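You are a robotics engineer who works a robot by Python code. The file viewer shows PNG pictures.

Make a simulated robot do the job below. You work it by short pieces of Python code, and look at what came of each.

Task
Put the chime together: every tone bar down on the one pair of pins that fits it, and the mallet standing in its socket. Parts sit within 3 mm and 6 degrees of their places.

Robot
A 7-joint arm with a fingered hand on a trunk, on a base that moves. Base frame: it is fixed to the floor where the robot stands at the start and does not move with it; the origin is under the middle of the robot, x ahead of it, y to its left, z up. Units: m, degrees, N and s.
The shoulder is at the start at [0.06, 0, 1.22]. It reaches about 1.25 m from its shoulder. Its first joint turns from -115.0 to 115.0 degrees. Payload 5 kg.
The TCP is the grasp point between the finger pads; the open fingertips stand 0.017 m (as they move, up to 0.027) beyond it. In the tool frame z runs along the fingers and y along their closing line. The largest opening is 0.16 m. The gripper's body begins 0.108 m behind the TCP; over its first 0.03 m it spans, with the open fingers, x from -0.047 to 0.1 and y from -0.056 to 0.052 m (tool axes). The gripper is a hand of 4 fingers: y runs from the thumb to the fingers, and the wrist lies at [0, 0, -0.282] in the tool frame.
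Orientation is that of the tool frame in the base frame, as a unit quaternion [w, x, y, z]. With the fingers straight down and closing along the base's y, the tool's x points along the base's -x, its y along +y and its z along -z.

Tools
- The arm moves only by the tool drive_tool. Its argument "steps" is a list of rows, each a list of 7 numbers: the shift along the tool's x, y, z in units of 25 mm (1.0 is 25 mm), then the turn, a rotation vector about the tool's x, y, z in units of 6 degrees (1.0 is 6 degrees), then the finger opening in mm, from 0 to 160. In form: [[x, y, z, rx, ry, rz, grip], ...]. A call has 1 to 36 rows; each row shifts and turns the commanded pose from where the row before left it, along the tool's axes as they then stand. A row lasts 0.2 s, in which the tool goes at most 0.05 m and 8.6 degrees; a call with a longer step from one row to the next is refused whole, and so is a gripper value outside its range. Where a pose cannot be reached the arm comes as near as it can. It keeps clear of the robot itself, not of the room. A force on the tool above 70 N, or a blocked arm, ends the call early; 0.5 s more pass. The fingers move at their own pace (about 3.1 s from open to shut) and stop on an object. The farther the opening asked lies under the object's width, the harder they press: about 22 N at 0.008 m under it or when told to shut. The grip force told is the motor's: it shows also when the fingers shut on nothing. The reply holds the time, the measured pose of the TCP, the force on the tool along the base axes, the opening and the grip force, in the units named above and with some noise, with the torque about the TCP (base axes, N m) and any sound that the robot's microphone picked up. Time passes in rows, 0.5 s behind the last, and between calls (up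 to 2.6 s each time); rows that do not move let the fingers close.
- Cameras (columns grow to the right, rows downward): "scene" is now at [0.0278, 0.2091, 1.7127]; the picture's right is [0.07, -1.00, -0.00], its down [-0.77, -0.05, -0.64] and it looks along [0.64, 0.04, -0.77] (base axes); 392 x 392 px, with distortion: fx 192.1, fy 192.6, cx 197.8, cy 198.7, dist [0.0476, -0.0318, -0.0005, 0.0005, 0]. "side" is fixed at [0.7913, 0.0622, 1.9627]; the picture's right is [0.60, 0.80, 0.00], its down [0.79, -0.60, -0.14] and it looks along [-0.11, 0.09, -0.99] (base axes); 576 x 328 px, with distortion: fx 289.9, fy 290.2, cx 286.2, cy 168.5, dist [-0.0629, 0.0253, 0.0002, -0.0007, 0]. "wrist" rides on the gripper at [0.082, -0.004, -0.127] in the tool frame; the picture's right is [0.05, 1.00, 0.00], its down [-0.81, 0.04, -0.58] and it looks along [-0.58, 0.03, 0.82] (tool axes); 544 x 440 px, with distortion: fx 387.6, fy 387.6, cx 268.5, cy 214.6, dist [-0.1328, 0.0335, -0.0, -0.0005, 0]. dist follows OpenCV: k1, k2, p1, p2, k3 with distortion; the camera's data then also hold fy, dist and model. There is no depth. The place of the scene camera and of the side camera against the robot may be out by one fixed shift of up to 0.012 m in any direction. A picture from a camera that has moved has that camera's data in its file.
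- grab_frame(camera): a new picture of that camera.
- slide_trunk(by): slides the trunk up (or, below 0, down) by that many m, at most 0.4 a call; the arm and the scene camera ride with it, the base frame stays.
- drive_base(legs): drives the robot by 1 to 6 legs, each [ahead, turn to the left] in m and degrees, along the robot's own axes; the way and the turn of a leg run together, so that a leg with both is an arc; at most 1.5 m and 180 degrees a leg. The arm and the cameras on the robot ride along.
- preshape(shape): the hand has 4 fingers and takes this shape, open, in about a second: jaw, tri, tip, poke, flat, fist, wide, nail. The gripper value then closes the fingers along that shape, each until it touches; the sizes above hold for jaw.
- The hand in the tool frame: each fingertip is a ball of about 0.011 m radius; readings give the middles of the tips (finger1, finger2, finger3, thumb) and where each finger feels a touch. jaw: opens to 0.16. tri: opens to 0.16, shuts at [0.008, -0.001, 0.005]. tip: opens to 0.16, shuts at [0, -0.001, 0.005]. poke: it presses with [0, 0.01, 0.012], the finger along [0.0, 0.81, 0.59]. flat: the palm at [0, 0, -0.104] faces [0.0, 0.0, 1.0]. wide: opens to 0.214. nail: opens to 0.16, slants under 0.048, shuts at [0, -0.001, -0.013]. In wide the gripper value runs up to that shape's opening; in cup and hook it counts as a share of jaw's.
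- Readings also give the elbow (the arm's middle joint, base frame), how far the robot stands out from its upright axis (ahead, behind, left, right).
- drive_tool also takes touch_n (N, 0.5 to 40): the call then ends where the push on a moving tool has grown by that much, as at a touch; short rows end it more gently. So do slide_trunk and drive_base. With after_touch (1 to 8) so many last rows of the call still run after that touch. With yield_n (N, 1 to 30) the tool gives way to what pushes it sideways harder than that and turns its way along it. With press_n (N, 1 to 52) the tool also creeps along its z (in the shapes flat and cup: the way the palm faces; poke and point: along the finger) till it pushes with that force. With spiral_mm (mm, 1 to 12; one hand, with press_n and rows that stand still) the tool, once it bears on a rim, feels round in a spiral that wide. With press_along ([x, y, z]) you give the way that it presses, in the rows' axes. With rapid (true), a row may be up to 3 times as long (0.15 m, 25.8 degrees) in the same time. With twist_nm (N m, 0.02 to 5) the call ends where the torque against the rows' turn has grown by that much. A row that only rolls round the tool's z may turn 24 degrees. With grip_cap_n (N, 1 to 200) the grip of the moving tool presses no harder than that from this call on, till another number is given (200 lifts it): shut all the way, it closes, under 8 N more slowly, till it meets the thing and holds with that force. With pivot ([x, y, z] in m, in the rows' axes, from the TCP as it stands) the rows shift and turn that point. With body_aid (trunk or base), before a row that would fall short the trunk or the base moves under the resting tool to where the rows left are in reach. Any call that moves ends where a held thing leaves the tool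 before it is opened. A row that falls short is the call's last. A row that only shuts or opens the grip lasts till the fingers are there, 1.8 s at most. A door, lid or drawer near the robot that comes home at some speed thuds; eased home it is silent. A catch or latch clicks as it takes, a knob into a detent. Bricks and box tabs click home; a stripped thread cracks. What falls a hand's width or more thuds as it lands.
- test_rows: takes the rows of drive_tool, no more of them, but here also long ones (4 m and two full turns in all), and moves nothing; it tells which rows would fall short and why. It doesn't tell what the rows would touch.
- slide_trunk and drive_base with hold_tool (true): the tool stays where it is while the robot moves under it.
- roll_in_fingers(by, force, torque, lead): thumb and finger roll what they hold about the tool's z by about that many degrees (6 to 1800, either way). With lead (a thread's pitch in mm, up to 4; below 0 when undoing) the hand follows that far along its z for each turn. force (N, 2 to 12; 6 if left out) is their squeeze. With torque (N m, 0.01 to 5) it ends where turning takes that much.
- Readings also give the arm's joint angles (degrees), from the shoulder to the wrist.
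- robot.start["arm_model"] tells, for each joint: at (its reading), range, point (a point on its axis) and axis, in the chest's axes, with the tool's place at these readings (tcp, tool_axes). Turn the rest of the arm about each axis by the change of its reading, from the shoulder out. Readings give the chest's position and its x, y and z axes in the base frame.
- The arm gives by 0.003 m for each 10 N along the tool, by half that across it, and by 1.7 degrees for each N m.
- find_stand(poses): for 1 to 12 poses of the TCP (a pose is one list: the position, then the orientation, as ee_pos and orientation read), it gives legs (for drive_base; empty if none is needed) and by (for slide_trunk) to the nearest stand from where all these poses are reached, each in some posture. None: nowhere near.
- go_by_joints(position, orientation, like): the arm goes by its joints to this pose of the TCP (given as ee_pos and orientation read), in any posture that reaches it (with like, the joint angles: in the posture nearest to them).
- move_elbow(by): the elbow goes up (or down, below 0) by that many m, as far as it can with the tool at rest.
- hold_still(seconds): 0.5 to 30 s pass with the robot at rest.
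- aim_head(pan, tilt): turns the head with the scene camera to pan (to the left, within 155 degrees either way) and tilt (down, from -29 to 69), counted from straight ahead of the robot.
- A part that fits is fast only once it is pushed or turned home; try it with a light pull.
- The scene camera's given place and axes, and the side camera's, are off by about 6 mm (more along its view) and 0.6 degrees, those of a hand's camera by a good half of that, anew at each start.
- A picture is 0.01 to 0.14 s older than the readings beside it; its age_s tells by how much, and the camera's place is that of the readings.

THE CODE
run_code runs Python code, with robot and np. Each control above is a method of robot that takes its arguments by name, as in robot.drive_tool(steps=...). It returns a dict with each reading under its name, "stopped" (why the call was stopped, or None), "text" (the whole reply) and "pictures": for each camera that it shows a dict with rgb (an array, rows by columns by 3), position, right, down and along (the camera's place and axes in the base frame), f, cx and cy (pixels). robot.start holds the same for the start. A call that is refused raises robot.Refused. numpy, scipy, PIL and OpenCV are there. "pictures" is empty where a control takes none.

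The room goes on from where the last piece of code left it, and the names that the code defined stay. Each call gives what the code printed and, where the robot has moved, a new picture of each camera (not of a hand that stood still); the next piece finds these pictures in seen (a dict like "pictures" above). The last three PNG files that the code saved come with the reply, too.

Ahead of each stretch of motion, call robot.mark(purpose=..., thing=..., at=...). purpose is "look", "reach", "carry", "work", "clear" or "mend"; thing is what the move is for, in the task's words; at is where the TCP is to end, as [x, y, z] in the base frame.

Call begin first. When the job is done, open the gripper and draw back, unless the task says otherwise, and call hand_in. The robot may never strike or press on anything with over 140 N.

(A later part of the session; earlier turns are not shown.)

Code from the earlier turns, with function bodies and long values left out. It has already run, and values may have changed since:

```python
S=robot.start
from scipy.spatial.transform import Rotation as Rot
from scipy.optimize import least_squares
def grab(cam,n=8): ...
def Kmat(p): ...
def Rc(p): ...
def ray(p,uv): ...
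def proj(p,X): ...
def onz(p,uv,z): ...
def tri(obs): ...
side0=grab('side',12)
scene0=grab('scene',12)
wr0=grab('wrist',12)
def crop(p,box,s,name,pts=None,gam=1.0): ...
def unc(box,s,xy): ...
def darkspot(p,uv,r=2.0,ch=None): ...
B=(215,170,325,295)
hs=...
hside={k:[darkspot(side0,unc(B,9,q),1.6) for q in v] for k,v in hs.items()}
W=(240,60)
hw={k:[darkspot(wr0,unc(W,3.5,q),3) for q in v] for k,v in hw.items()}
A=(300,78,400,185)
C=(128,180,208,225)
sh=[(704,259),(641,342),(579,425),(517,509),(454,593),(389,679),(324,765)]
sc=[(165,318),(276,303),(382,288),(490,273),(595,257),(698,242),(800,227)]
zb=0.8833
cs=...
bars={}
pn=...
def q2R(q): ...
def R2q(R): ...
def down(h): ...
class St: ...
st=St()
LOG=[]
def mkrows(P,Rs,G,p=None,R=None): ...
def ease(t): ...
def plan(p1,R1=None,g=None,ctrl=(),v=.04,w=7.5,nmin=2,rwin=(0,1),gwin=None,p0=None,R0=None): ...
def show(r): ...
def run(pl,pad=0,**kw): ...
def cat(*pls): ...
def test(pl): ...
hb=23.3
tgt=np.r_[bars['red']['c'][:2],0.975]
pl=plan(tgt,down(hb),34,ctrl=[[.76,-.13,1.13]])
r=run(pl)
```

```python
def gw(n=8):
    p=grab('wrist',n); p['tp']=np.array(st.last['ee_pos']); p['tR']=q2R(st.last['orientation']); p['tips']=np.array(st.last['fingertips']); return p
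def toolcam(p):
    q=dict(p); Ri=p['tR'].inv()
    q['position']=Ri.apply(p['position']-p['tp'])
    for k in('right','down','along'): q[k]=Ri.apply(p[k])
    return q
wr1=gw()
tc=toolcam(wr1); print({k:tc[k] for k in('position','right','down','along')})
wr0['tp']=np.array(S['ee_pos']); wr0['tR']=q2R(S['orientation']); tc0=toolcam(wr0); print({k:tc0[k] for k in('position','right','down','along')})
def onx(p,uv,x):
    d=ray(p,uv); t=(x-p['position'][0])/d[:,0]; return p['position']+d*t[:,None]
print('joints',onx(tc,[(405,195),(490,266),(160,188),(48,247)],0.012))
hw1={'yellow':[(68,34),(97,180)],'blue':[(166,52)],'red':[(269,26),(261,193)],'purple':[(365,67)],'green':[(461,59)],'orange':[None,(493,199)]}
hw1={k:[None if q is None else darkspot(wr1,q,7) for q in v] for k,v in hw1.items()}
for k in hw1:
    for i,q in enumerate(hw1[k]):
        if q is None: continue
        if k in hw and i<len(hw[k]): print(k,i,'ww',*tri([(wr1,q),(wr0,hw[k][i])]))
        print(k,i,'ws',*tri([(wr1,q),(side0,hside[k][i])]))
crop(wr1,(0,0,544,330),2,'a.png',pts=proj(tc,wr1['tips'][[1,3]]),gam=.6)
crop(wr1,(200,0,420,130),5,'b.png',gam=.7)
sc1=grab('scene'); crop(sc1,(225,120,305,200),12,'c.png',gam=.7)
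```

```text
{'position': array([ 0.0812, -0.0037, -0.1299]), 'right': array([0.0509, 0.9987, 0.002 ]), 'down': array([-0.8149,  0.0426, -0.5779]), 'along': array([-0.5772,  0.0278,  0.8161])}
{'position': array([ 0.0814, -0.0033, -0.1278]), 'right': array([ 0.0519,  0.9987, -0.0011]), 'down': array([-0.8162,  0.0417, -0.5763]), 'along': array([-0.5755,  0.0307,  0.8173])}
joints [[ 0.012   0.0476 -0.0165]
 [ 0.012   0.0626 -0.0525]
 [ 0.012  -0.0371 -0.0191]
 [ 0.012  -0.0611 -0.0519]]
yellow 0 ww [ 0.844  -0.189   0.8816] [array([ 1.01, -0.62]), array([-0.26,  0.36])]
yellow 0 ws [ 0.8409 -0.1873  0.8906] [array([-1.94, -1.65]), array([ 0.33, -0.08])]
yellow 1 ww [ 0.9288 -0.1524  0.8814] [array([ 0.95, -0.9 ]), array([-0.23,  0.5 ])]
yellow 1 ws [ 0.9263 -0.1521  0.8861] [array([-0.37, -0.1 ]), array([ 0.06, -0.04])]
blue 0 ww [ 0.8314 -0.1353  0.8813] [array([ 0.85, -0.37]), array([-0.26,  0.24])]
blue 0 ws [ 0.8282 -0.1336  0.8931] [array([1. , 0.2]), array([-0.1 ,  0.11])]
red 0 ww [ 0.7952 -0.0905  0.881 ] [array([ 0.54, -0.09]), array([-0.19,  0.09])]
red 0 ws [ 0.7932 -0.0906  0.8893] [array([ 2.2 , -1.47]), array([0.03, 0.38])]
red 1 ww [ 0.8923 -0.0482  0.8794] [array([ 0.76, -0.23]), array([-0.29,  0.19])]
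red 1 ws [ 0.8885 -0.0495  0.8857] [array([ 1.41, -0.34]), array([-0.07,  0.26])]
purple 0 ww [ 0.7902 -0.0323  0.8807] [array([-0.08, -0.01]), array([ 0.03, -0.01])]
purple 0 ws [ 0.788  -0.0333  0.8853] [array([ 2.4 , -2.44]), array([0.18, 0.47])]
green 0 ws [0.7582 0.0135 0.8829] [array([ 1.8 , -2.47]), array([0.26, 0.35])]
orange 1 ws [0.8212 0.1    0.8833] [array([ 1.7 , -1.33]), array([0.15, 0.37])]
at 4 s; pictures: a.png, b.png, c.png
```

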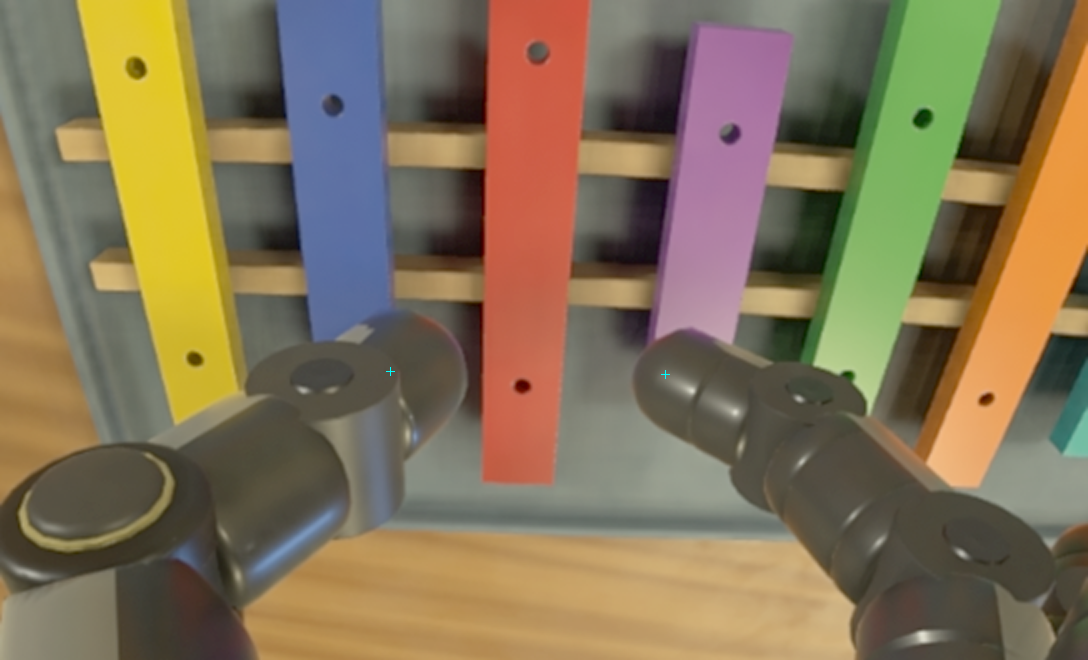

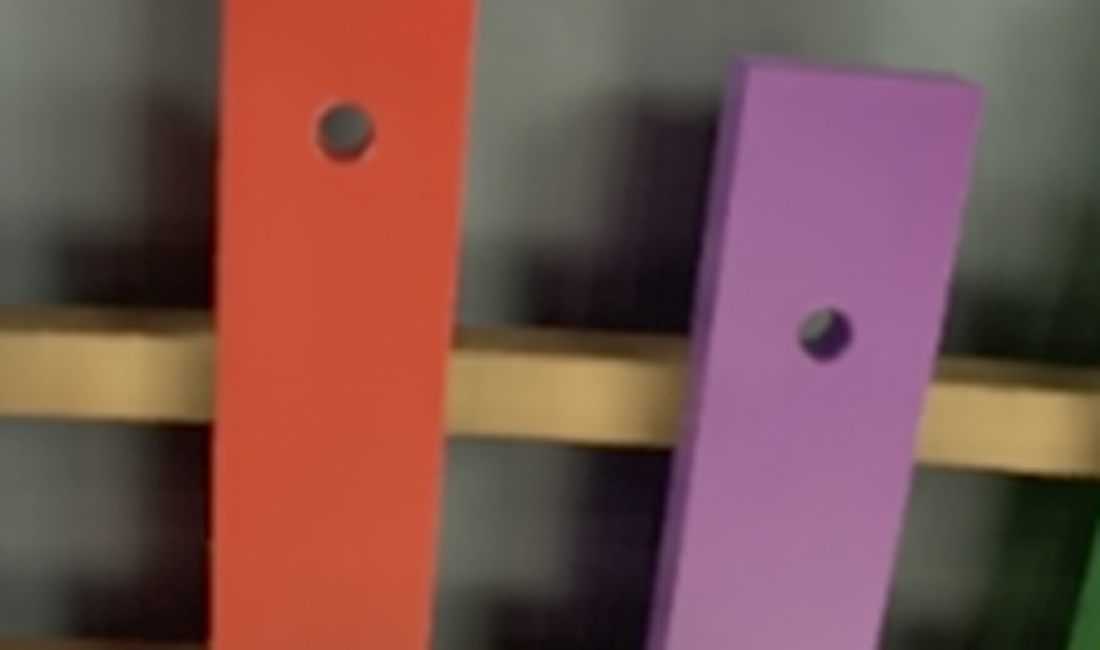

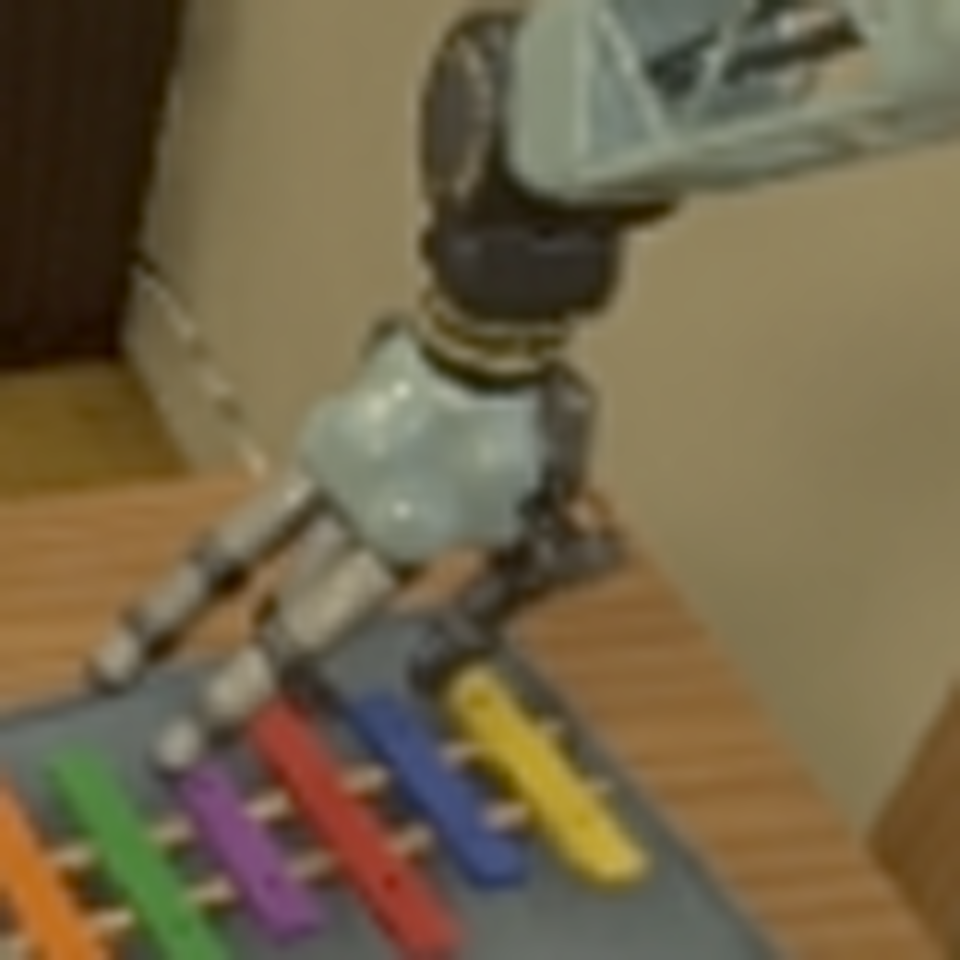

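```python
r=robot.grab_frame(camera='wrist'); print(r.keys()); print(r.get('text'))
AM=S['arm_model']
def fk(r):
    q=np.array(r['joint angles'])-np.array(AM['at'])
    p=np.array(AM['tcp']); M=np.array(AM['tool_axes']).T
    for i in range(6,-1,-1):
        Rr=Rot.from_rotvec(np.radians(q[i])*np.array(AM['axis'][i])); o=np.array(AM['point'][i])
        p=Rr.apply(p-o)+o; M=Rr.as_matrix()@M
    Cx=np.array(r['chest axes']).T
    return Cx@p+np.array(r['chest position']),Rot.from_matrix(Cx@M)
for r,w in((S,wr0),(st.last,wr1)):
    p,R=fk(r); print(p,r['ee_pos'],np.degrees((R*q2R(r['orientation']).inv()).as_rotvec()))
    print(' cam in fk tool',R.inv().apply(w['position']-p),R.inv().apply(w['along']),R.inv().apply(w['right']))
print('cam in cmd',st.R.inv().apply(wr1['position']-st.p),st.R.inv().apply(wr1['along']),st.R.inv().apply(wr1['right']))
crop(wr0,(0,90,544,330),2,'a.png',pts=proj(tc0,np.array(S['fingertips'])),gam=.5)
crop(wr1,(160,140,390,250),5,'b.png',pts=proj(tc,wr1['tips'][[1,3]]),gam=.6)
```

```text
dict_keys(['stopped', 'text', 'taken', 'pictures'])
taken
[ 0.5639 -0.2976  1.1717] [0.5646, -0.2986, 1.1725] [0.0548 0.1075 0.071 ]
 cam in fk tool [ 0.081  -0.0041 -0.1284] [-0.577   0.0292  0.8162] [ 0.0507  0.9988 -0.0001]
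[ 0.8398 -0.0696  0.9748] [0.8386, -0.0701, 0.9729] [-0.1691 -0.1113 -0.0021]
 cam in fk tool [ 0.0825 -0.0042 -0.128 ] [-0.5767  0.0306  0.8164] [ 0.0509  0.9987 -0.0015]
cam in cmd [ 0.0821 -0.0043 -0.1281] [-0.5734  0.0337  0.8186] [ 0.0511  0.9987 -0.0053]
at 4 s; pictures: a.png, b.png
```

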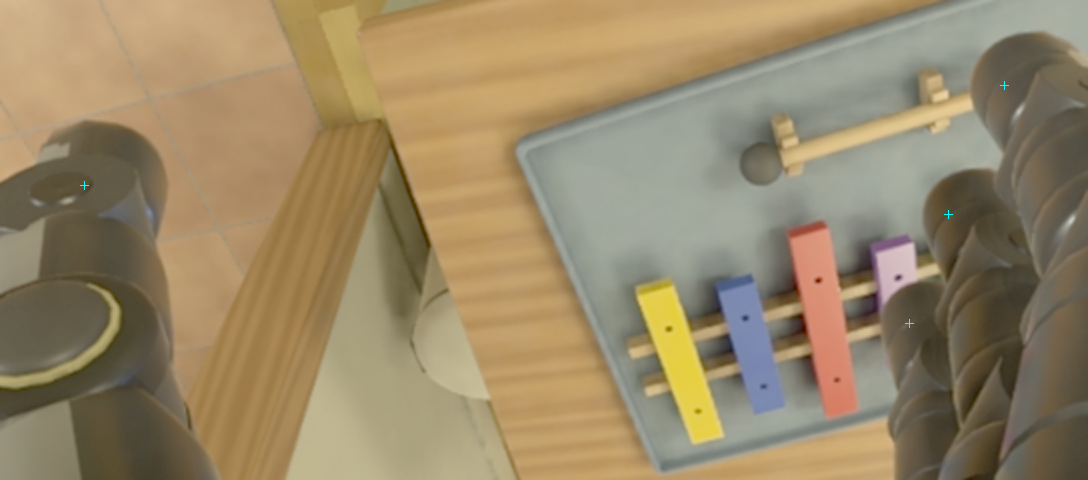

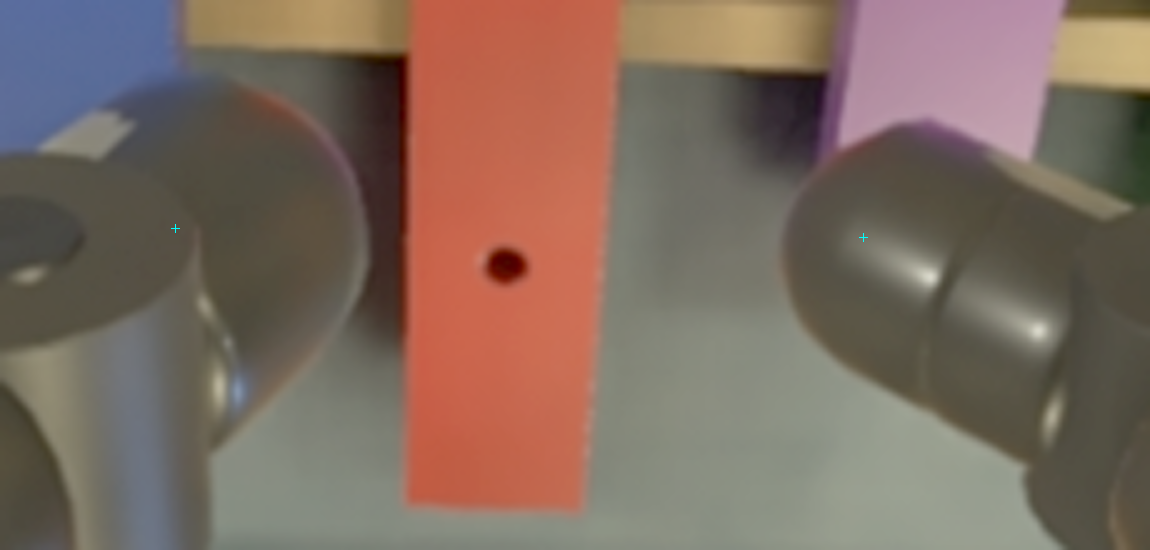

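```python
from scipy.ndimage import map_coordinates, gaussian_filter
MP=np.array([0.082,-0.004,-0.1275]); MR=Rc(dict(right=np.array([0.0509,0.9987,-0.0005]),down=np.cross([-0.5768,0.0298,0.8163],[0.0509,0.9987,-0.0005]),along=np.array([-0.5768,0.0298,0.8163])))
def toolpose(p):
    R=Rot.from_matrix(Rc(p)@MR.T); return p['position']-R.apply(MP),R
CAL=np.zeros(6)
def tcam(p,c=None):
    c=CAL if c is None else c
    M=Rot.from_rotvec(c[3:]).as_matrix()@MR; q=dict(p); q['position']=MP+c[:3]; q['right'],q['down'],q['along']=M.T; return q
def wcam(p,c=None):
    t,R=toolpose(p); q=tcam(p,c); q['position']=t+R.apply(q['position'])
    for k in('right','down','along'): q[k]=R.apply(q[k])
    return q
def samp(p,uv):
    return np.stack([map_coordinates(p['f32'][...,c]**.5,[uv[...,1],uv[...,0]],order=1,mode='nearest') for c in range(3)],-1)
def arc_edges(p,c,r,a0,a1,n=14,w=5):
    out=[]
    for a in np.radians(np.linspace(a0,a1,n)):
        rr=np.arange(r-w,r+w,.25); uv=np.array(c)+rr[:,None]*np.array([np.cos(a),np.sin(a)])
        s=samp(p,uv); g=np.linalg.norm(s[4:]-s[:-4],axis=1); i=g.argmax()
        m=np.clip(g-.6*g[i],0,None)*(abs(np.arange(len(g))-i)<6); out.append((uv[2:-2]*m[:,None]).sum(0)/m.sum())
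    return np.array(out)
u1=lambda xy:unc((160,140),5,xy); u0=lambda xy:unc((0,90),2,xy)
T0=np.array([[0.030,0.0902,0.0069],[0.0,0.0898,0.007],[-0.030,0.0902,0.0069],[0,-0.0924,0.0038]])
SIL=[(wr1,[0,-0.0297,0.0039],1,arc_edges(wr1,u1((205,240)),32.4,-85,35)),
     (wr1,[0,0.0264,0.0065],0,arc_edges(wr1,u1((905,243)),24.4,125,260)),
     (wr0,T0[0],0,arc_edges(wr0,u0((1030,88)),28,140,290)),
     (wr0,T0[1],0,arc_edges(wr0,u0((972,217)),24,160,280)),
     (wr0,T0[2],0,arc_edges(wr0,u0((925,325)),21,165,270)),
     (wr0,T0[3],1,arc_edges(wr0,u0((100,187)),33,-100,15))]
crop(wr0,(0,90,544,330),2,'a.png',pts=np.vstack([s[3] for s in SIL[2:]]),gam=.5)
crop(wr1,(160,140,390,250),5,'b.png',pts=np.vstack([s[3] for s in SIL[:2]]),gam=.6)
def silres(c,rad):
    out=[]
    for p,X,k,E in SIL:
        q=tcam(p,c); d=ray(q,E); v=np.array(X)-q['position']
        out.append((np.linalg.norm(np.cross(d,v),axis=1)-rad[k])/0.0005/3)
    return np.concatenate(out)
def res(x):
    return np.r_[silres(x[:6],x[6:8]),x[:3]/.003,x[3:6]/np.radians(.35)]
o=least_squares(res,np.r_[np.zeros(6),.01,.013],loss='soft_l1',x_scale=.001); print(o.x[:3]*1e3,np.degrees(o.x[3:6]),o.x[6:],np.std(silres(o.x[:6],o.x[6:8]))*1.5)
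print(np.sqrt(np.diag(np.linalg.inv(o.jac.T@o.jac))))
CAL=o.x[:6]
for k in hw:
    for i,q in enumerate(hw1[k]):
        if i<len(hw[k]): print(k,i,'ww',*tri([(wcam(wr1),q),(wcam(wr0),hw[k][i])]))
print(toolpose(wr1)[0],np.degrees((toolpose(wr1)[1]*st.R.inv()).as_rotvec()))
```

```text
[-0.786  -2.8143 -0.039 ] [ 0.2753 -0.0491 -0.0433] [0.0102 0.0125] 0.38814431750365225
[0.0009 0.0013 0.0011 0.0063 0.0057 0.0047 0.0006 0.0007]
yellow 0 ww [ 0.8473 -0.1931  0.8791] [array([ 1.43, -0.88]), array([-0.38,  0.52])]
yellow 1 ww [ 0.9334 -0.156   0.8784] [array([ 1.47, -1.4 ]), array([-0.36,  0.78])]
blue 0 ww [ 0.8349 -0.1388  0.878 ] [array([ 1.01, -0.44]), array([-0.32,  0.29])]
red 0 ww [ 0.7982 -0.0935  0.8775] [array([ 0.23, -0.04]), array([-0.08,  0.04])]
red 1 ww [ 0.898  -0.0498  0.8737] [array([ 0.74, -0.23]), array([-0.29,  0.19])]
purple 0 ww [ 0.7932 -0.0346  0.8768] [array([-0.8 , -0.06]), array([ 0.33, -0.05])]
[ 0.8394 -0.0698  0.9753] [0.1497 0.3228 0.014 ]
at 4 s; pictures: a.png, b.png
```

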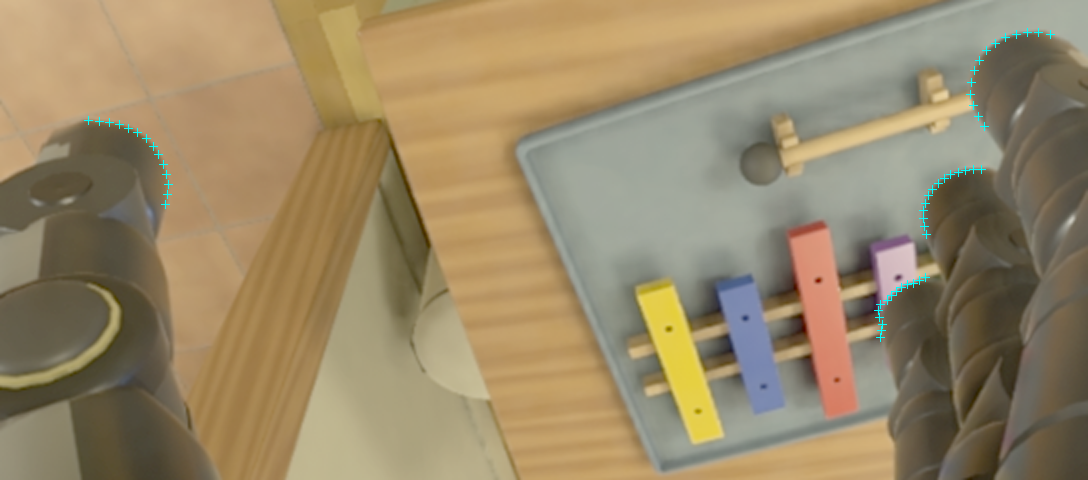

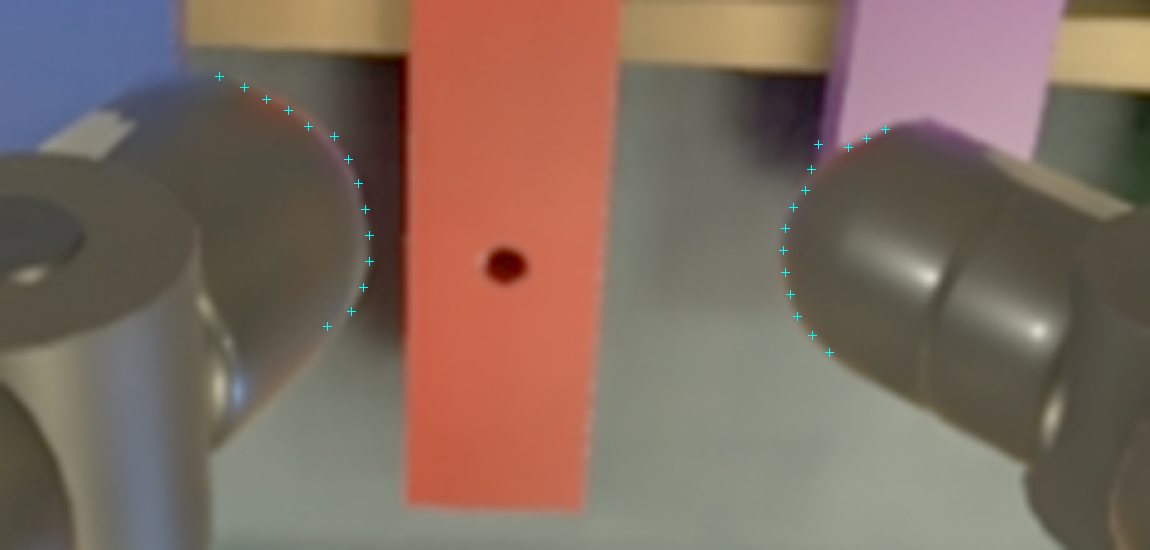

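```python
def hole(p,uv,z,R=.0031,it=3,ret=False):
    # p: calibrated camera; refine centre of a round hole in a level face at height z
    X=onz(p,uv,z)[0]; an=np.linspace(0,2*np.pi,24,endpoint=False); dv=np.c_[np.cos(an),np.sin(an),0*an]
    for _ in range(it):
        rr=np.linspace(.5,1.7,37)*R; E=[];Wt=[]
        for d in dv:
            s=samp(p,proj(p,X+rr[:,None]*d))**2; a=s[:5].mean(0); b=s[-5:].mean(0)
            t=np.clip((s-b)@(a-b)/((a-b)@(a-b)+1e-6),0,1)
            E.append(X+d*(rr[0]+(t.sum()-.5)*(rr[1]-rr[0]))); Wt.append(min(np.linalg.norm(a-b),40))
        E=np.array(E); Wt=np.array(Wt)/40
        o=least_squares(lambda x:Wt*(np.linalg.norm(E[:,:2]-x[:2],axis=1)-x[2])*1e4,[X[0],X[1],R],loss='soft_l1',x_scale=1e-3)
        X=np.r_[o.x[:2],z]
    return (proj(p,X)[0],o.x[2]) if ret else proj(p,X)[0]
names=['red','orange','yellow','green','teal','blue','purple']
for k in hw1:
    for i,q in enumerate(hw1[k]):
        if q is not None:
            u,R=hole(wcam(wr1),q,.881,ret=True); print(k,i,q,u,R); hw1[k][i]=u
VIEWS={'w0':wr0,'w1':wr1}
OBS=[('w0',('bar',k,i),q,.25) for k in hw for i,q in enumerate(hw[k])]+[('w1',('bar',k,i),q,.2) for k in hw1 for i,q in enumerate(hw1[k]) if q is not None]+[('side',('bar',k,i),q,.2) for k in hside for i,q in enumerate(hside[k])]
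OBS+=[('side',('pin',j,i),unc(A,10,pn[j][i]),.5) for j in range(7) for i in range(2)]
PAR={'cal':CAL.copy(),'rad':np.array([.0102,.0125]),'side':np.zeros(6),'zb':np.array([.881]),'sp':np.array([.105,-.0061]),'ch':np.array([.692,.453,np.radians(15.2),.042,.91,.89])}
for k in names: PAR['b'+k]=np.r_[bars[k]['c'][:2],np.radians(bars[k]['h'])]
def spacing(j,P=None): P=P or PAR; return P['sp'][0]+j*P['sp'][1]
def point(key,P=None):
    P=P or PAR
    if key[0]=='bar':
        b=P['b'+key[1]]; s=spacing(names.index(key[1]),P)*(key[2]-.5)
        return np.array([b[0]+s*np.cos(b[2]),b[1]+s*np.sin(b[2]),P['zb'][0]])
    if key[0] in('pin','foot'):
        c=P['ch']; j=key[1]; s=spacing(j,P)*(key[2]-.5); t=(3-j)*c[3]
        return np.array([c[0]+s*np.cos(c[2])-t*np.sin(c[2]),c[1]+s*np.sin(c[2])+t*np.cos(c[2]),c[4] if key[0]=='pin' else c[5]])
    return P[key[0]]
def nudge(p,d):
    q=dict(p); q['position']=p['position']+d[:3]; R=Rot.from_rotvec(d[3:])
    for k in('right','down','along'): q[k]=R.apply(p[k])
    return q
def camof(v,P=None):
    P=P or PAR
    if v=='side': return nudge(side0,P['side'])
    return nudge(wcam(VIEWS[v],P['cal']),P.get('n'+v,np.zeros(6)))
EXTRA=[]
def BA(verbose=True,sn=(.0003,.06)):
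    global CAL
    for v in VIEWS: PAR.setdefault('n'+v,np.zeros(6))
    ks=list(PAR); ix=np.cumsum([0]+[len(PAR[k]) for k in ks])
    un=lambda x:{k:x[ix[i]:ix[i+1]] for i,k in enumerate(ks)}
    vs=sorted({o[0] for o in OBS}); byv={v:[o for o in OBS if o[0]==v] for v in vs}
    def ov(v,P): return proj(camof(v,P),[point(o[1],P) for o in byv[v]])-np.array([o[2] for o in byv[v]])
    def res(x):
        P=un(x); r=[silres(P['cal'],P['rad']),P['cal'][:3]/.003,P['cal'][3:]/np.radians(.35),P['side'][:3]/.01,P['side'][3:]/np.radians(.6),[(P['ch'][5]-P['ch'][4]+.02)/.02]]
        for v in VIEWS: r+=[P['n'+v][:3]/sn[0],P['n'+v][3:]/np.radians(sn[1])]
        for v in vs: r.append((ov(v,P)/np.array([o[3] for o in byv[v]])[:,None]).ravel())
        for f in EXTRA: r.append(np.atleast_1d(f(P)))
        return np.concatenate(r)
    o=least_squares(res,np.concatenate([PAR[k] for k in ks]),loss='soft_l1',f_scale=2,x_scale=.001,max_nfev=30)
    PAR.update(un(o.x)); CAL=PAR['cal']; sd=un(np.sqrt(np.diag(np.linalg.pinv(o.jac.T@o.jac))))
    if verbose:
        for k in ks:
            if k[0]=='b' : print(k,PAR[k][:2],np.degrees(PAR[k][2]).round(2))
            elif k in('cal','side') or k[0]=='n': print(k,(PAR[k][:3]*1e3).round(2),np.degrees(PAR[k][3:]).round(3),'sd',(sd[k][:3]*1e3).round(2),np.degrees(sd[k][3:]).round(2))
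            else: print(k,PAR[k],'sd',sd[k])
        for v in vs: print(v,'rms',np.sqrt((ov(v,PAR)**2).mean()).round(3),end='; ')
        print()
BA()
```

```text
yellow 0 [67.9379 33.5554] [67.5196 33.6579] 0.003018671638130011
yellow 1 [ 96.9609 179.0646] [ 96.9734 179.1247] 0.002907205705516498
blue 0 [166.498   52.2543] [166.0934  52.4029] 0.0029722311660225903
red 0 [268.3891  26.2933] [268.582   26.1095] 0.0029991186240047323
red 1 [260.7488 192.6378] [260.7313 192.7808] 0.0029299149988490283
purple 0 [365.0873  66.9029] [364.5751  66.4709] 0.0029961910933245985
green 0 [461.003   58.7741] [461.0771  58.8558] 0.002889901080965321
orange 1 [492.7307 199.1678] [492.7359 199.32  ] 0.0029502207215924454
cal [-0.05 -3.15  0.61] [ 0.07  -0.384 -0.055] sd [0.55 0.62 0.89] [0.12 0.14 0.14]
rad [0.01   0.0128] sd [0.0005 0.0006]
side [ 3.54 -3.82 -2.14] [ 0.051 -0.11   0.085] sd [7.32 7.27 3.92] [0.39 0.39 0.2 ]
zb [0.8826] sd [0.0012]
sp [ 0.1047 -0.0061] sd [0.0004 0.0001]
ch [0.6991 0.4431 0.2665 0.0417 0.917  0.897 ] sd [0.0021 0.0049 0.0065 0.0006 0.0131 0.0239]
bred [ 0.8457 -0.0726] 23.43
borange [0.7803 0.078 ] 23.69
byellow [ 0.8894 -0.1734] 23.35
bgreen [0.8021 0.028 ] 23.42
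bteal [0.7582 0.1279] 23.09
bblue [ 0.8683 -0.1233] 23.46
bpurple [ 0.8238 -0.0223] 23.57
nw0 [0.02 0.02 0.06] [ 0.013 -0.02  -0.004] sd [0.3 0.3 0.3] [0.06 0.06 0.05]
nw1 [-0.02 -0.02 -0.06] [-0.007  0.007  0.006] sd [0.3 0.3 0.3] [0.06 0.06 0.06]
side rms 0.1; w0 rms 0.063; w1 rms 0.019;
at 4 s; pictures: none, as the robot has not moved
```

```python
PIN=np.array([0,-.0003,.0053]); ROLL=Rot.from_euler('x',-3,degrees=True)
def grasp_pose(k,depth=.004,dz=0):
    b=PAR['b'+k]; R=down(np.degrees(b[2]))*ROLL
    return np.array([b[0],b[1],PAR['zb'][0]-depth+dz])-R.apply(PIN),R
p,R=grasp_pose('red',dz=.022)
r=run(plan(p,R,30,ctrl=[p+[0,0,.03]],v=.025),pad=1); print(r['fingertips'])
wr2=gw(); t,Rr=toolpose(wr2); print((t-st.p)*1e3,np.degrees((Rr*st.R.inv()).as_rotvec()))
def addholes(v,keys,sd=.2):
    cam=camof(v); out=[]
    for k,i in keys:
        X=point(('bar',k,i)); u0=proj(cam,X)[0]
        if not(8<u0[0]<536 and 8<u0[1]<432): continue
        u,Rh=hole(cam,u0,X[2],ret=True); print(k,i,u,u-u0,round(Rh*1e3,2)); out.append((v,('bar',k,i),u,sd))
    return out
VIEWS['w2']=wr2
crop(wr2,(0,0,544,440),2,'a.png',pts=proj(camof('w2'),[point(('bar',k,i)) for k in names for i in(0,1)]),gam=.7)
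```

```text
t 5.5 pos [0.8454, -0.0733, 0.9037] dpos mm [-0.3 -0.7 -2.2] drot [ 0.14  0.11 -0.11] F [-0.5, -0.1, 0.6] M [0.05, 0.02, 0.0] gap 0.0304 gf 0.1 stop None
[[0.0301, 0.1236, -0.0129], [-0.0005, 0.0246, 0.0059], [-0.0298, 0.1227, -0.0132], [-0.0006, -0.0267, 0.0041]]
[ 0.0032 -0.9872 -0.6781] [ 0.1444  0.1127 -0.0604]
at 6 s; pictures: scene, wrist, side, a.png
```

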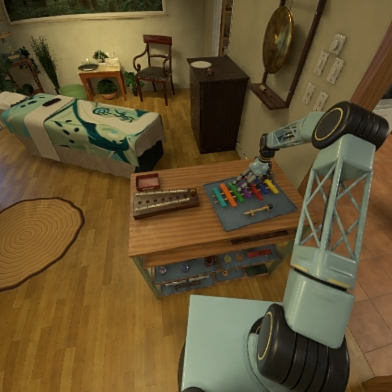

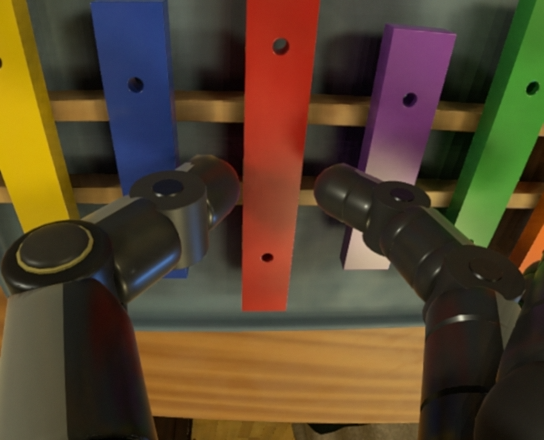

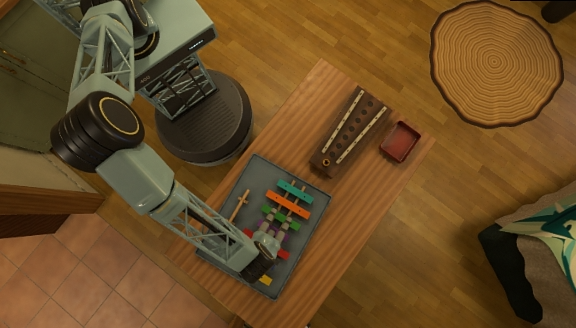

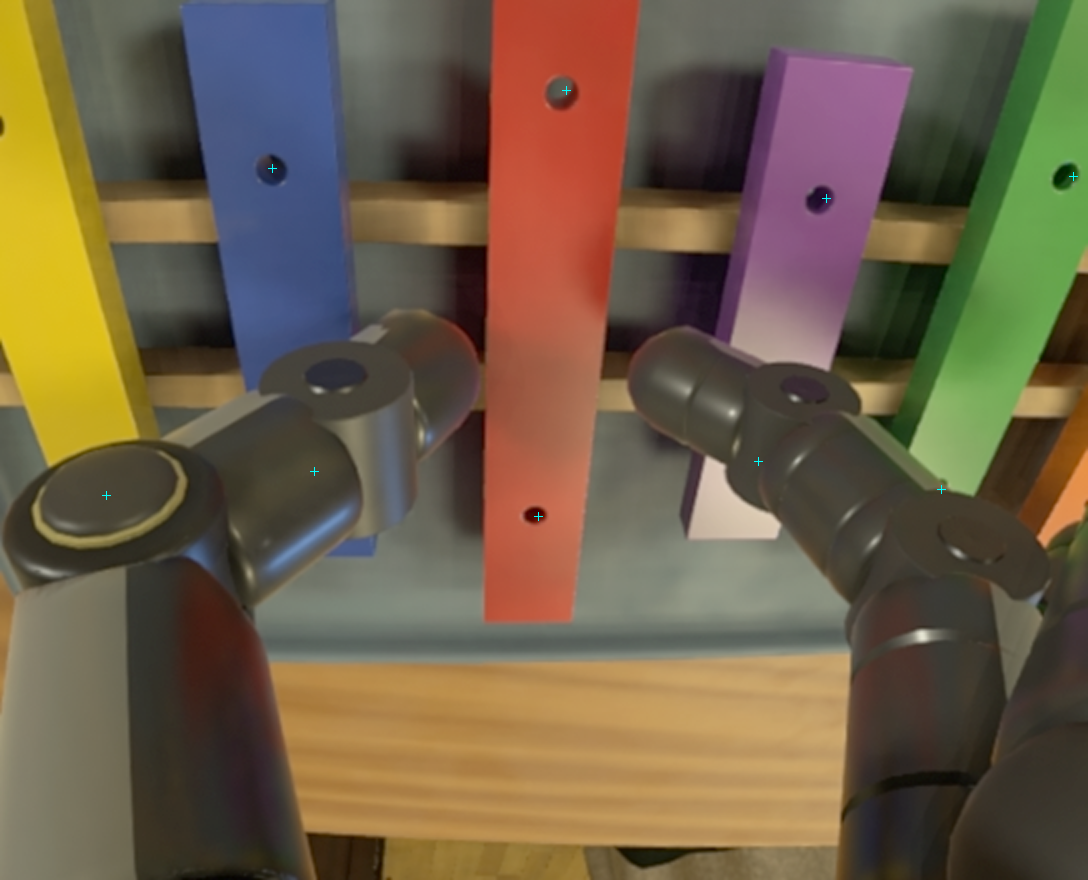

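```python
OBS+=addholes('w2',[('red',0),('red',1),('blue',0),('purple',0),('green',0)])
wr2['cmd']=(st.p.copy(),st.R); wr1['cmd']=(tgt.copy(),down(hb)); wr0['cmd']=(np.array(S['ee_pos']),q2R(S['orientation']))
wr0['r']=S; wr1['r']=LOG[0]; wr2['r']=LOG[1]
BA(sn=(.0008,.15))
def report(v):
    c=camof(v); M=Rot.from_rotvec(CAL[3:]).as_matrix()@MR; R=Rot.from_matrix(Rc(c)@M.T); t=c['position']-R.apply(MP+CAL[:3]); w=VIEWS[v]
    for nm,(p_,R_) in (('cmd',w['cmd']),('cam',toolpose(w)),('fk',fk(w['r'])),('ee',(np.array(w['r']['ee_pos']),q2R(w['r']['orientation'])))):
        print(v,nm,((p_-t)*1e3).round(2),np.degrees((R_*R.inv()).as_rotvec()).round(2))
for v in VIEWS: report(v)
```

```text
red 0 [280.4323  46.182 ] [-2.4608  1.2586] 2.98
red 1 [267.0915 257.1853] [-1.4217 -0.7633] 2.94
blue 0 [135.2603  84.4585] [-0.6673  0.864 ] 2.95
purple 0 [409.5842  99.3665] [-3.0331  0.4305] 2.91
cal [-0.17 -2.97  0.49] [ 0.152 -0.327 -0.039] sd [0.62 0.77 0.92] [0.15 0.19 0.18]
rad [0.0101 0.0127] sd [0.0005 0.0006]
side [ 3.66 -3.63 -1.91] [ 0.038 -0.129  0.115] sd [7.34 7.27 4.44] [0.39 0.39 0.24]
zb [0.8816] sd [0.0013]
sp [ 0.1047 -0.0061] sd [0.0005 0.0001]
ch [0.6992 0.4435 0.267  0.0418 0.9157 0.8957] sd [0.0025 0.0051 0.0068 0.0006 0.0131 0.0239]
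bred [ 0.8463 -0.0728] 23.45
borange [0.7807 0.0779] 23.65
byellow [ 0.8902 -0.1737] 23.39
bgreen [0.8026 0.0279] 23.43
bteal [0.7586 0.1279] 23.12
bblue [ 0.869  -0.1236] 23.44
bpurple [ 0.8243 -0.0224] 23.52
nw0 [-0.03 -0.01  0.21] [ 0.018 -0.045 -0.013] sd [0.77 0.76 0.77] [0.12 0.12 0.11]
nw1 [ 0.52 -0.1  -0.76] [-0.001  0.014  0.03 ] sd [0.64 0.62 0.63] [0.12 0.12 0.1 ]
nw2 [-0.51  0.13  0.51] [ 0.02  -0.016 -0.015] sd [0.67 0.61 0.66] [0.13 0.12 0.1 ]
side rms 0.099; w0 rms 0.049; w1 rms 0.04; w2 rms 0.029; 
w0 cmd [-0.41 -0.85 -0.41] [-0.05 -0.05 -0.04]
w0 cam [-0.07 -0.01 -0.28] [-0.02  0.04  0.01]
w0 fk [-1.07  0.18 -1.2 ] [0.01 0.06 0.03]
w0 ee [-0.41 -0.85 -0.41] [-0.05 -0.05 -0.04]
w1 cmd [0.2  0.03 0.5 ] [-0.15 -0.34 -0.04]
w1 cam [-0.47  0.07  0.78] [ 0.   -0.01 -0.03]
w1 fk [-0.04  0.32  0.26] [-0.05 -0.04 -0.03]
w1 ee [-1.27 -0.19 -1.6 ] [ 0.12  0.07 -0.03]
w2 cmd [0.46 0.83 0.13] [-0.16 -0.1   0.08]
w2 cam [ 0.46 -0.16 -0.55] [-0.02  0.02  0.02]
w2 fk [-0.67  1.07  0.36] [ 0.06 -0.02 -0.03]
w2 ee [ 0.17  0.11 -2.1 ] [-0.03  0.01 -0.03]
at 6 s; pictures: none, as the robot has not moved
```

```python
p,R=grasp_pose('red',depth=.004)
r=run(plan(p,R,30,v=.008),touch_n=4,grip_cap_n=14); print(r['fingertips'])
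if not r['stopped']:
    r=run(([p],[R],[10]),pad=2); print(r['text'])
wr3=gw(); crop(wr3,(0,0,544,440),2,'a.png',gam=.7)
```

```text
t 6.8 pos [0.8466, -0.0723, 0.8827] dpos mm [ 0.3  0.4 -0.2] drot [ 0.14  0.11 -0.13] F [0.2, 0.4, 1.9] M [0.01, 0.0, 0.03] gap 0.0304 gf 0.0 stop None
[[0.0301, 0.1236, -0.0129], [-0.0005, 0.0246, 0.0059], [-0.0298, 0.1227, -0.0132], [-0.0006, -0.0267, 0.0041]]
t 8.5 pos [0.8446, -0.0712, 0.8816] dpos mm [-1.7  1.5 -1.3] drot [ 0.47  0.18 -0.25] F [-0.8, -1.0, 1.7] M [0.28, 0.12, 0.03] gap 0.023 gf 13.7 stop None
time_s: 8.5
ee_pos: [0.8446, -0.0712, 0.8816]
orientation: [-0.006, -0.201, 0.979, 0.03]
contact_force: [-0.8, -1.0, 1.7]
mean force: [0.15, 0.23, 0.58]
moment: [0.28, 0.12, 0.03]
finger_gap: 0.023
gripper_force: 13.7
shape: tip
fingertips: [[0.03, 0.1078, -0.0022], [0.0002, 0.0194, 0.0061], [-0.0297, 0.1087, -0.002], [-0.0005, -0.0231, 0.0037]]
touch: [[0.0301, 0.1074, 0.0075], [0.0004, 0.0132, 0.0045], [-0.03, 0.1081, 0.0076], [-0.0001, -0.0132, 0.0039]]
joint angles: [19.0, 58.6, 21.1, 78.4, -20.1, 48.4, -106.7]
elbow: [0.4887, -0.1319, 1.4428]
joints allow a turn about the tool's z of: [330.0, -80.0]
trunk travel left (down, up): [-0.575, 0.415]
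robot x, y, heading: [0.0007, -0.0013, -0.0]
stands out: [0.91, 0.31, 0.35, 0.35]
chest position: [0.0, 0.0006, 1.2202]
chest axes: [[1.0, 0.0, -0.0001], [0.0, 1.0, 0.0], [0.0001, 0.0, 1.0]]
head pan, tilt: [3.9, 50.4]
at 9 s; pictures: scene, wrist, side, a.png
```

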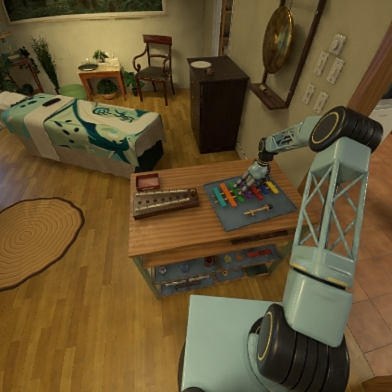

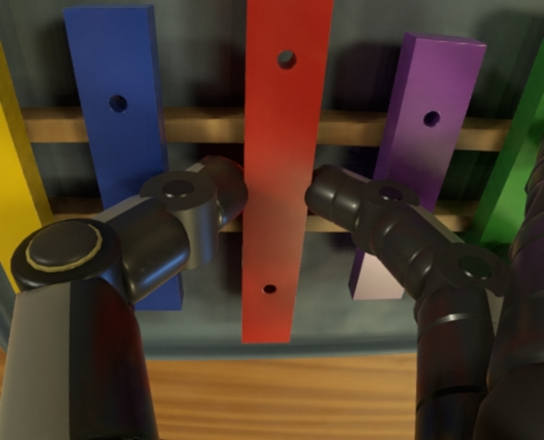

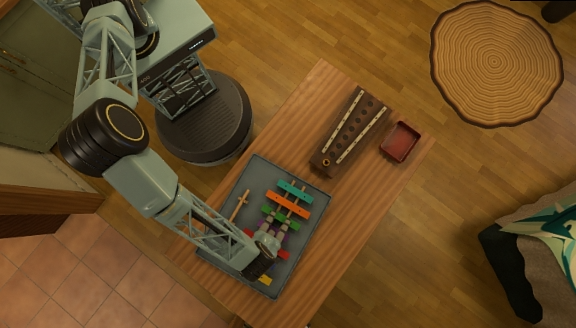

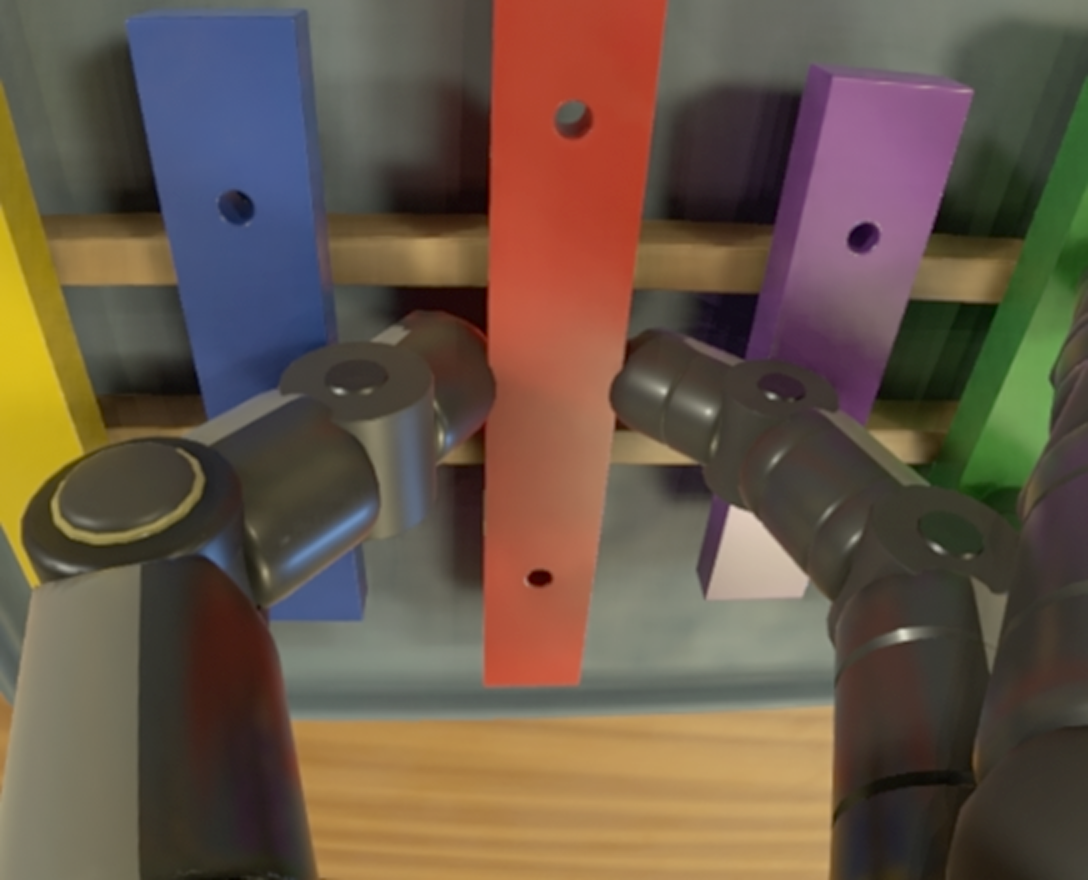

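```python
wr3['cmd']=(st.p.copy(),st.R); wr3['r']=st.last
ch=PAR['ch']; hc=np.degrees(ch[2]); ex=np.array([np.cos(ch[2]),np.sin(ch[2]),0]); ey=np.array([-ex[1],ex[0],0]); ez=np.array([0,0,1.])
def slot(j): return (point(('pin',j,0))+point(('pin',j,1)))/2
robot.mark(purpose='carry',thing='red tone bar',at=[float(slot(0)[0]),float(slot(0)[1]),0.90])
p0=st.p.copy()
up=plan(p0+[0,0,.02],v=.012,nmin=2)
tg=np.r_[slot(4)[:2],0.99]+ex*(-.0)
pl=cat(up,plan(tg,down(hc)*ROLL,ctrl=[p0+[0,0,.15],[.78,.12,1.04]],p0=up[0][-1],v=.042,rwin=(.2,1)))
print(len(pl[0])); r=run(pl,pad=2); print(r['text'])
wr4=gw(); wr4['cmd']=(st.p.copy(),st.R); wr4['r']=st.last; VIEWS['w4']=wr4
crop(wr4,(0,0,544,440),2,'a.png',gam=.7)
```

```text
20
t 13.1 pos [0.7093, 0.403, 0.9892] dpos mm [-0.9 -0.1 -0.8] drot [ 0.16 -0.26 -0.24] F [0.1, 1.1, -1.5] M [0.02, 0.0, -0.01] gap 0.0226 gf 13.4 stop None
time_s: 13.1
ee_pos: [0.7093, 0.403, 0.9892]
orientation: [-0.001, -0.131, 0.991, 0.027]
contact_force: [0.1, 1.1, -1.5]
mean force: [-0.07, 0.23, -1.46]
moment: [0.02, 0.0, -0.01]
finger_gap: 0.0226
gripper_force: 13.4
shape: tip
fingertips: [[0.0303, 0.1022, 0.0024], [0.0002, 0.0194, 0.0061], [-0.0306, 0.1019, 0.0022], [-0.0005, -0.0231, 0.0037]]
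touch: [-, [0.0004, 0.0125, 0.0044], -, [-0.0002, -0.0127, 0.0038]]
joint angles: [-16.6, 47.0, 21.7, 86.1, -16.9, 49.1, -62.5]
elbow: [0.4338, 0.1271, 1.5285]
joints allow a turn about the tool's z of: [280.0, -130.0]
trunk travel left (down, up): [-0.575, 0.415]
robot x, y, heading: [0.0007, -0.0013, -0.0]
stands out: [0.782, 0.31, 0.527, 0.35]
chest position: [-0.0001, 0.0008, 1.2202]
chest axes: [[1.0, 0.0, -0.0001], [0.0, 1.0, -0.0001], [0.0001, 0.0001, 1.0]]
head pan, tilt: [3.9, 50.4]
at 13 s; pictures: scene, wrist, side, a.png
```

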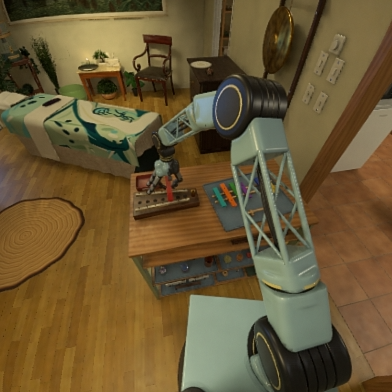

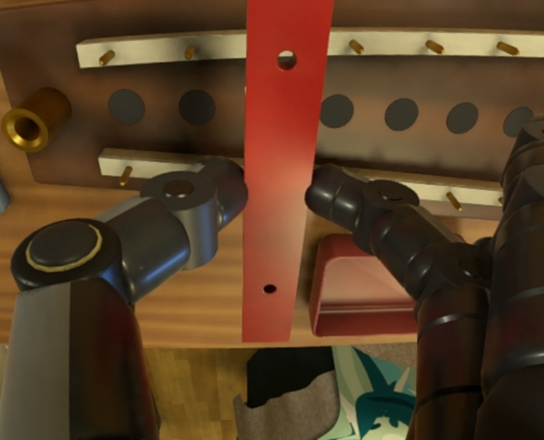

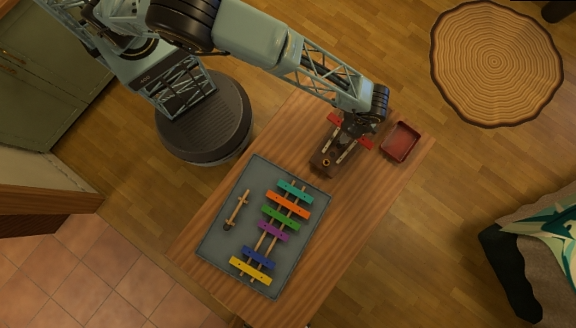

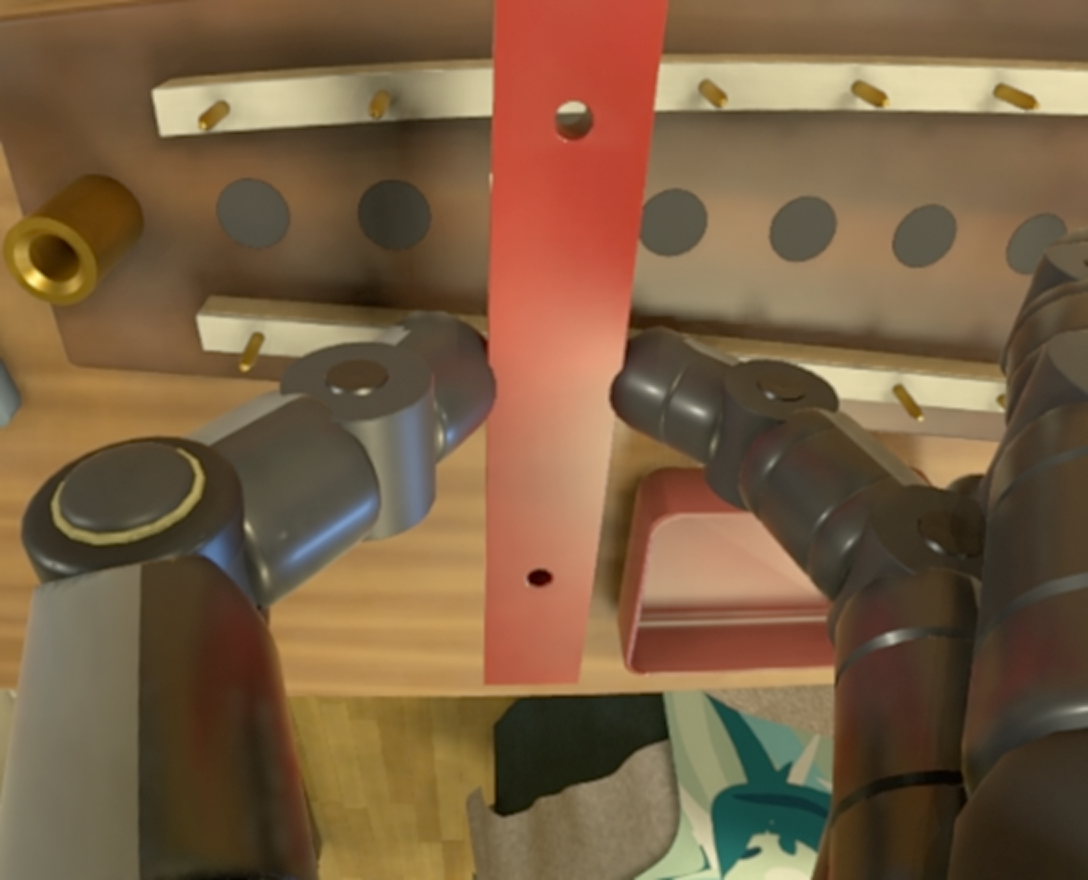

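```python
crop(wr4,(0,25,220,200),5,'a.png',gam=.8)
crop(wr4,(335,25,544,70),6,'b.png',gam=.8)
crop(wr4,(425,175,525,225),8,'c.png',gam=.8)
```

```text
at 13 s; pictures: a.png, b.png, c.png
```

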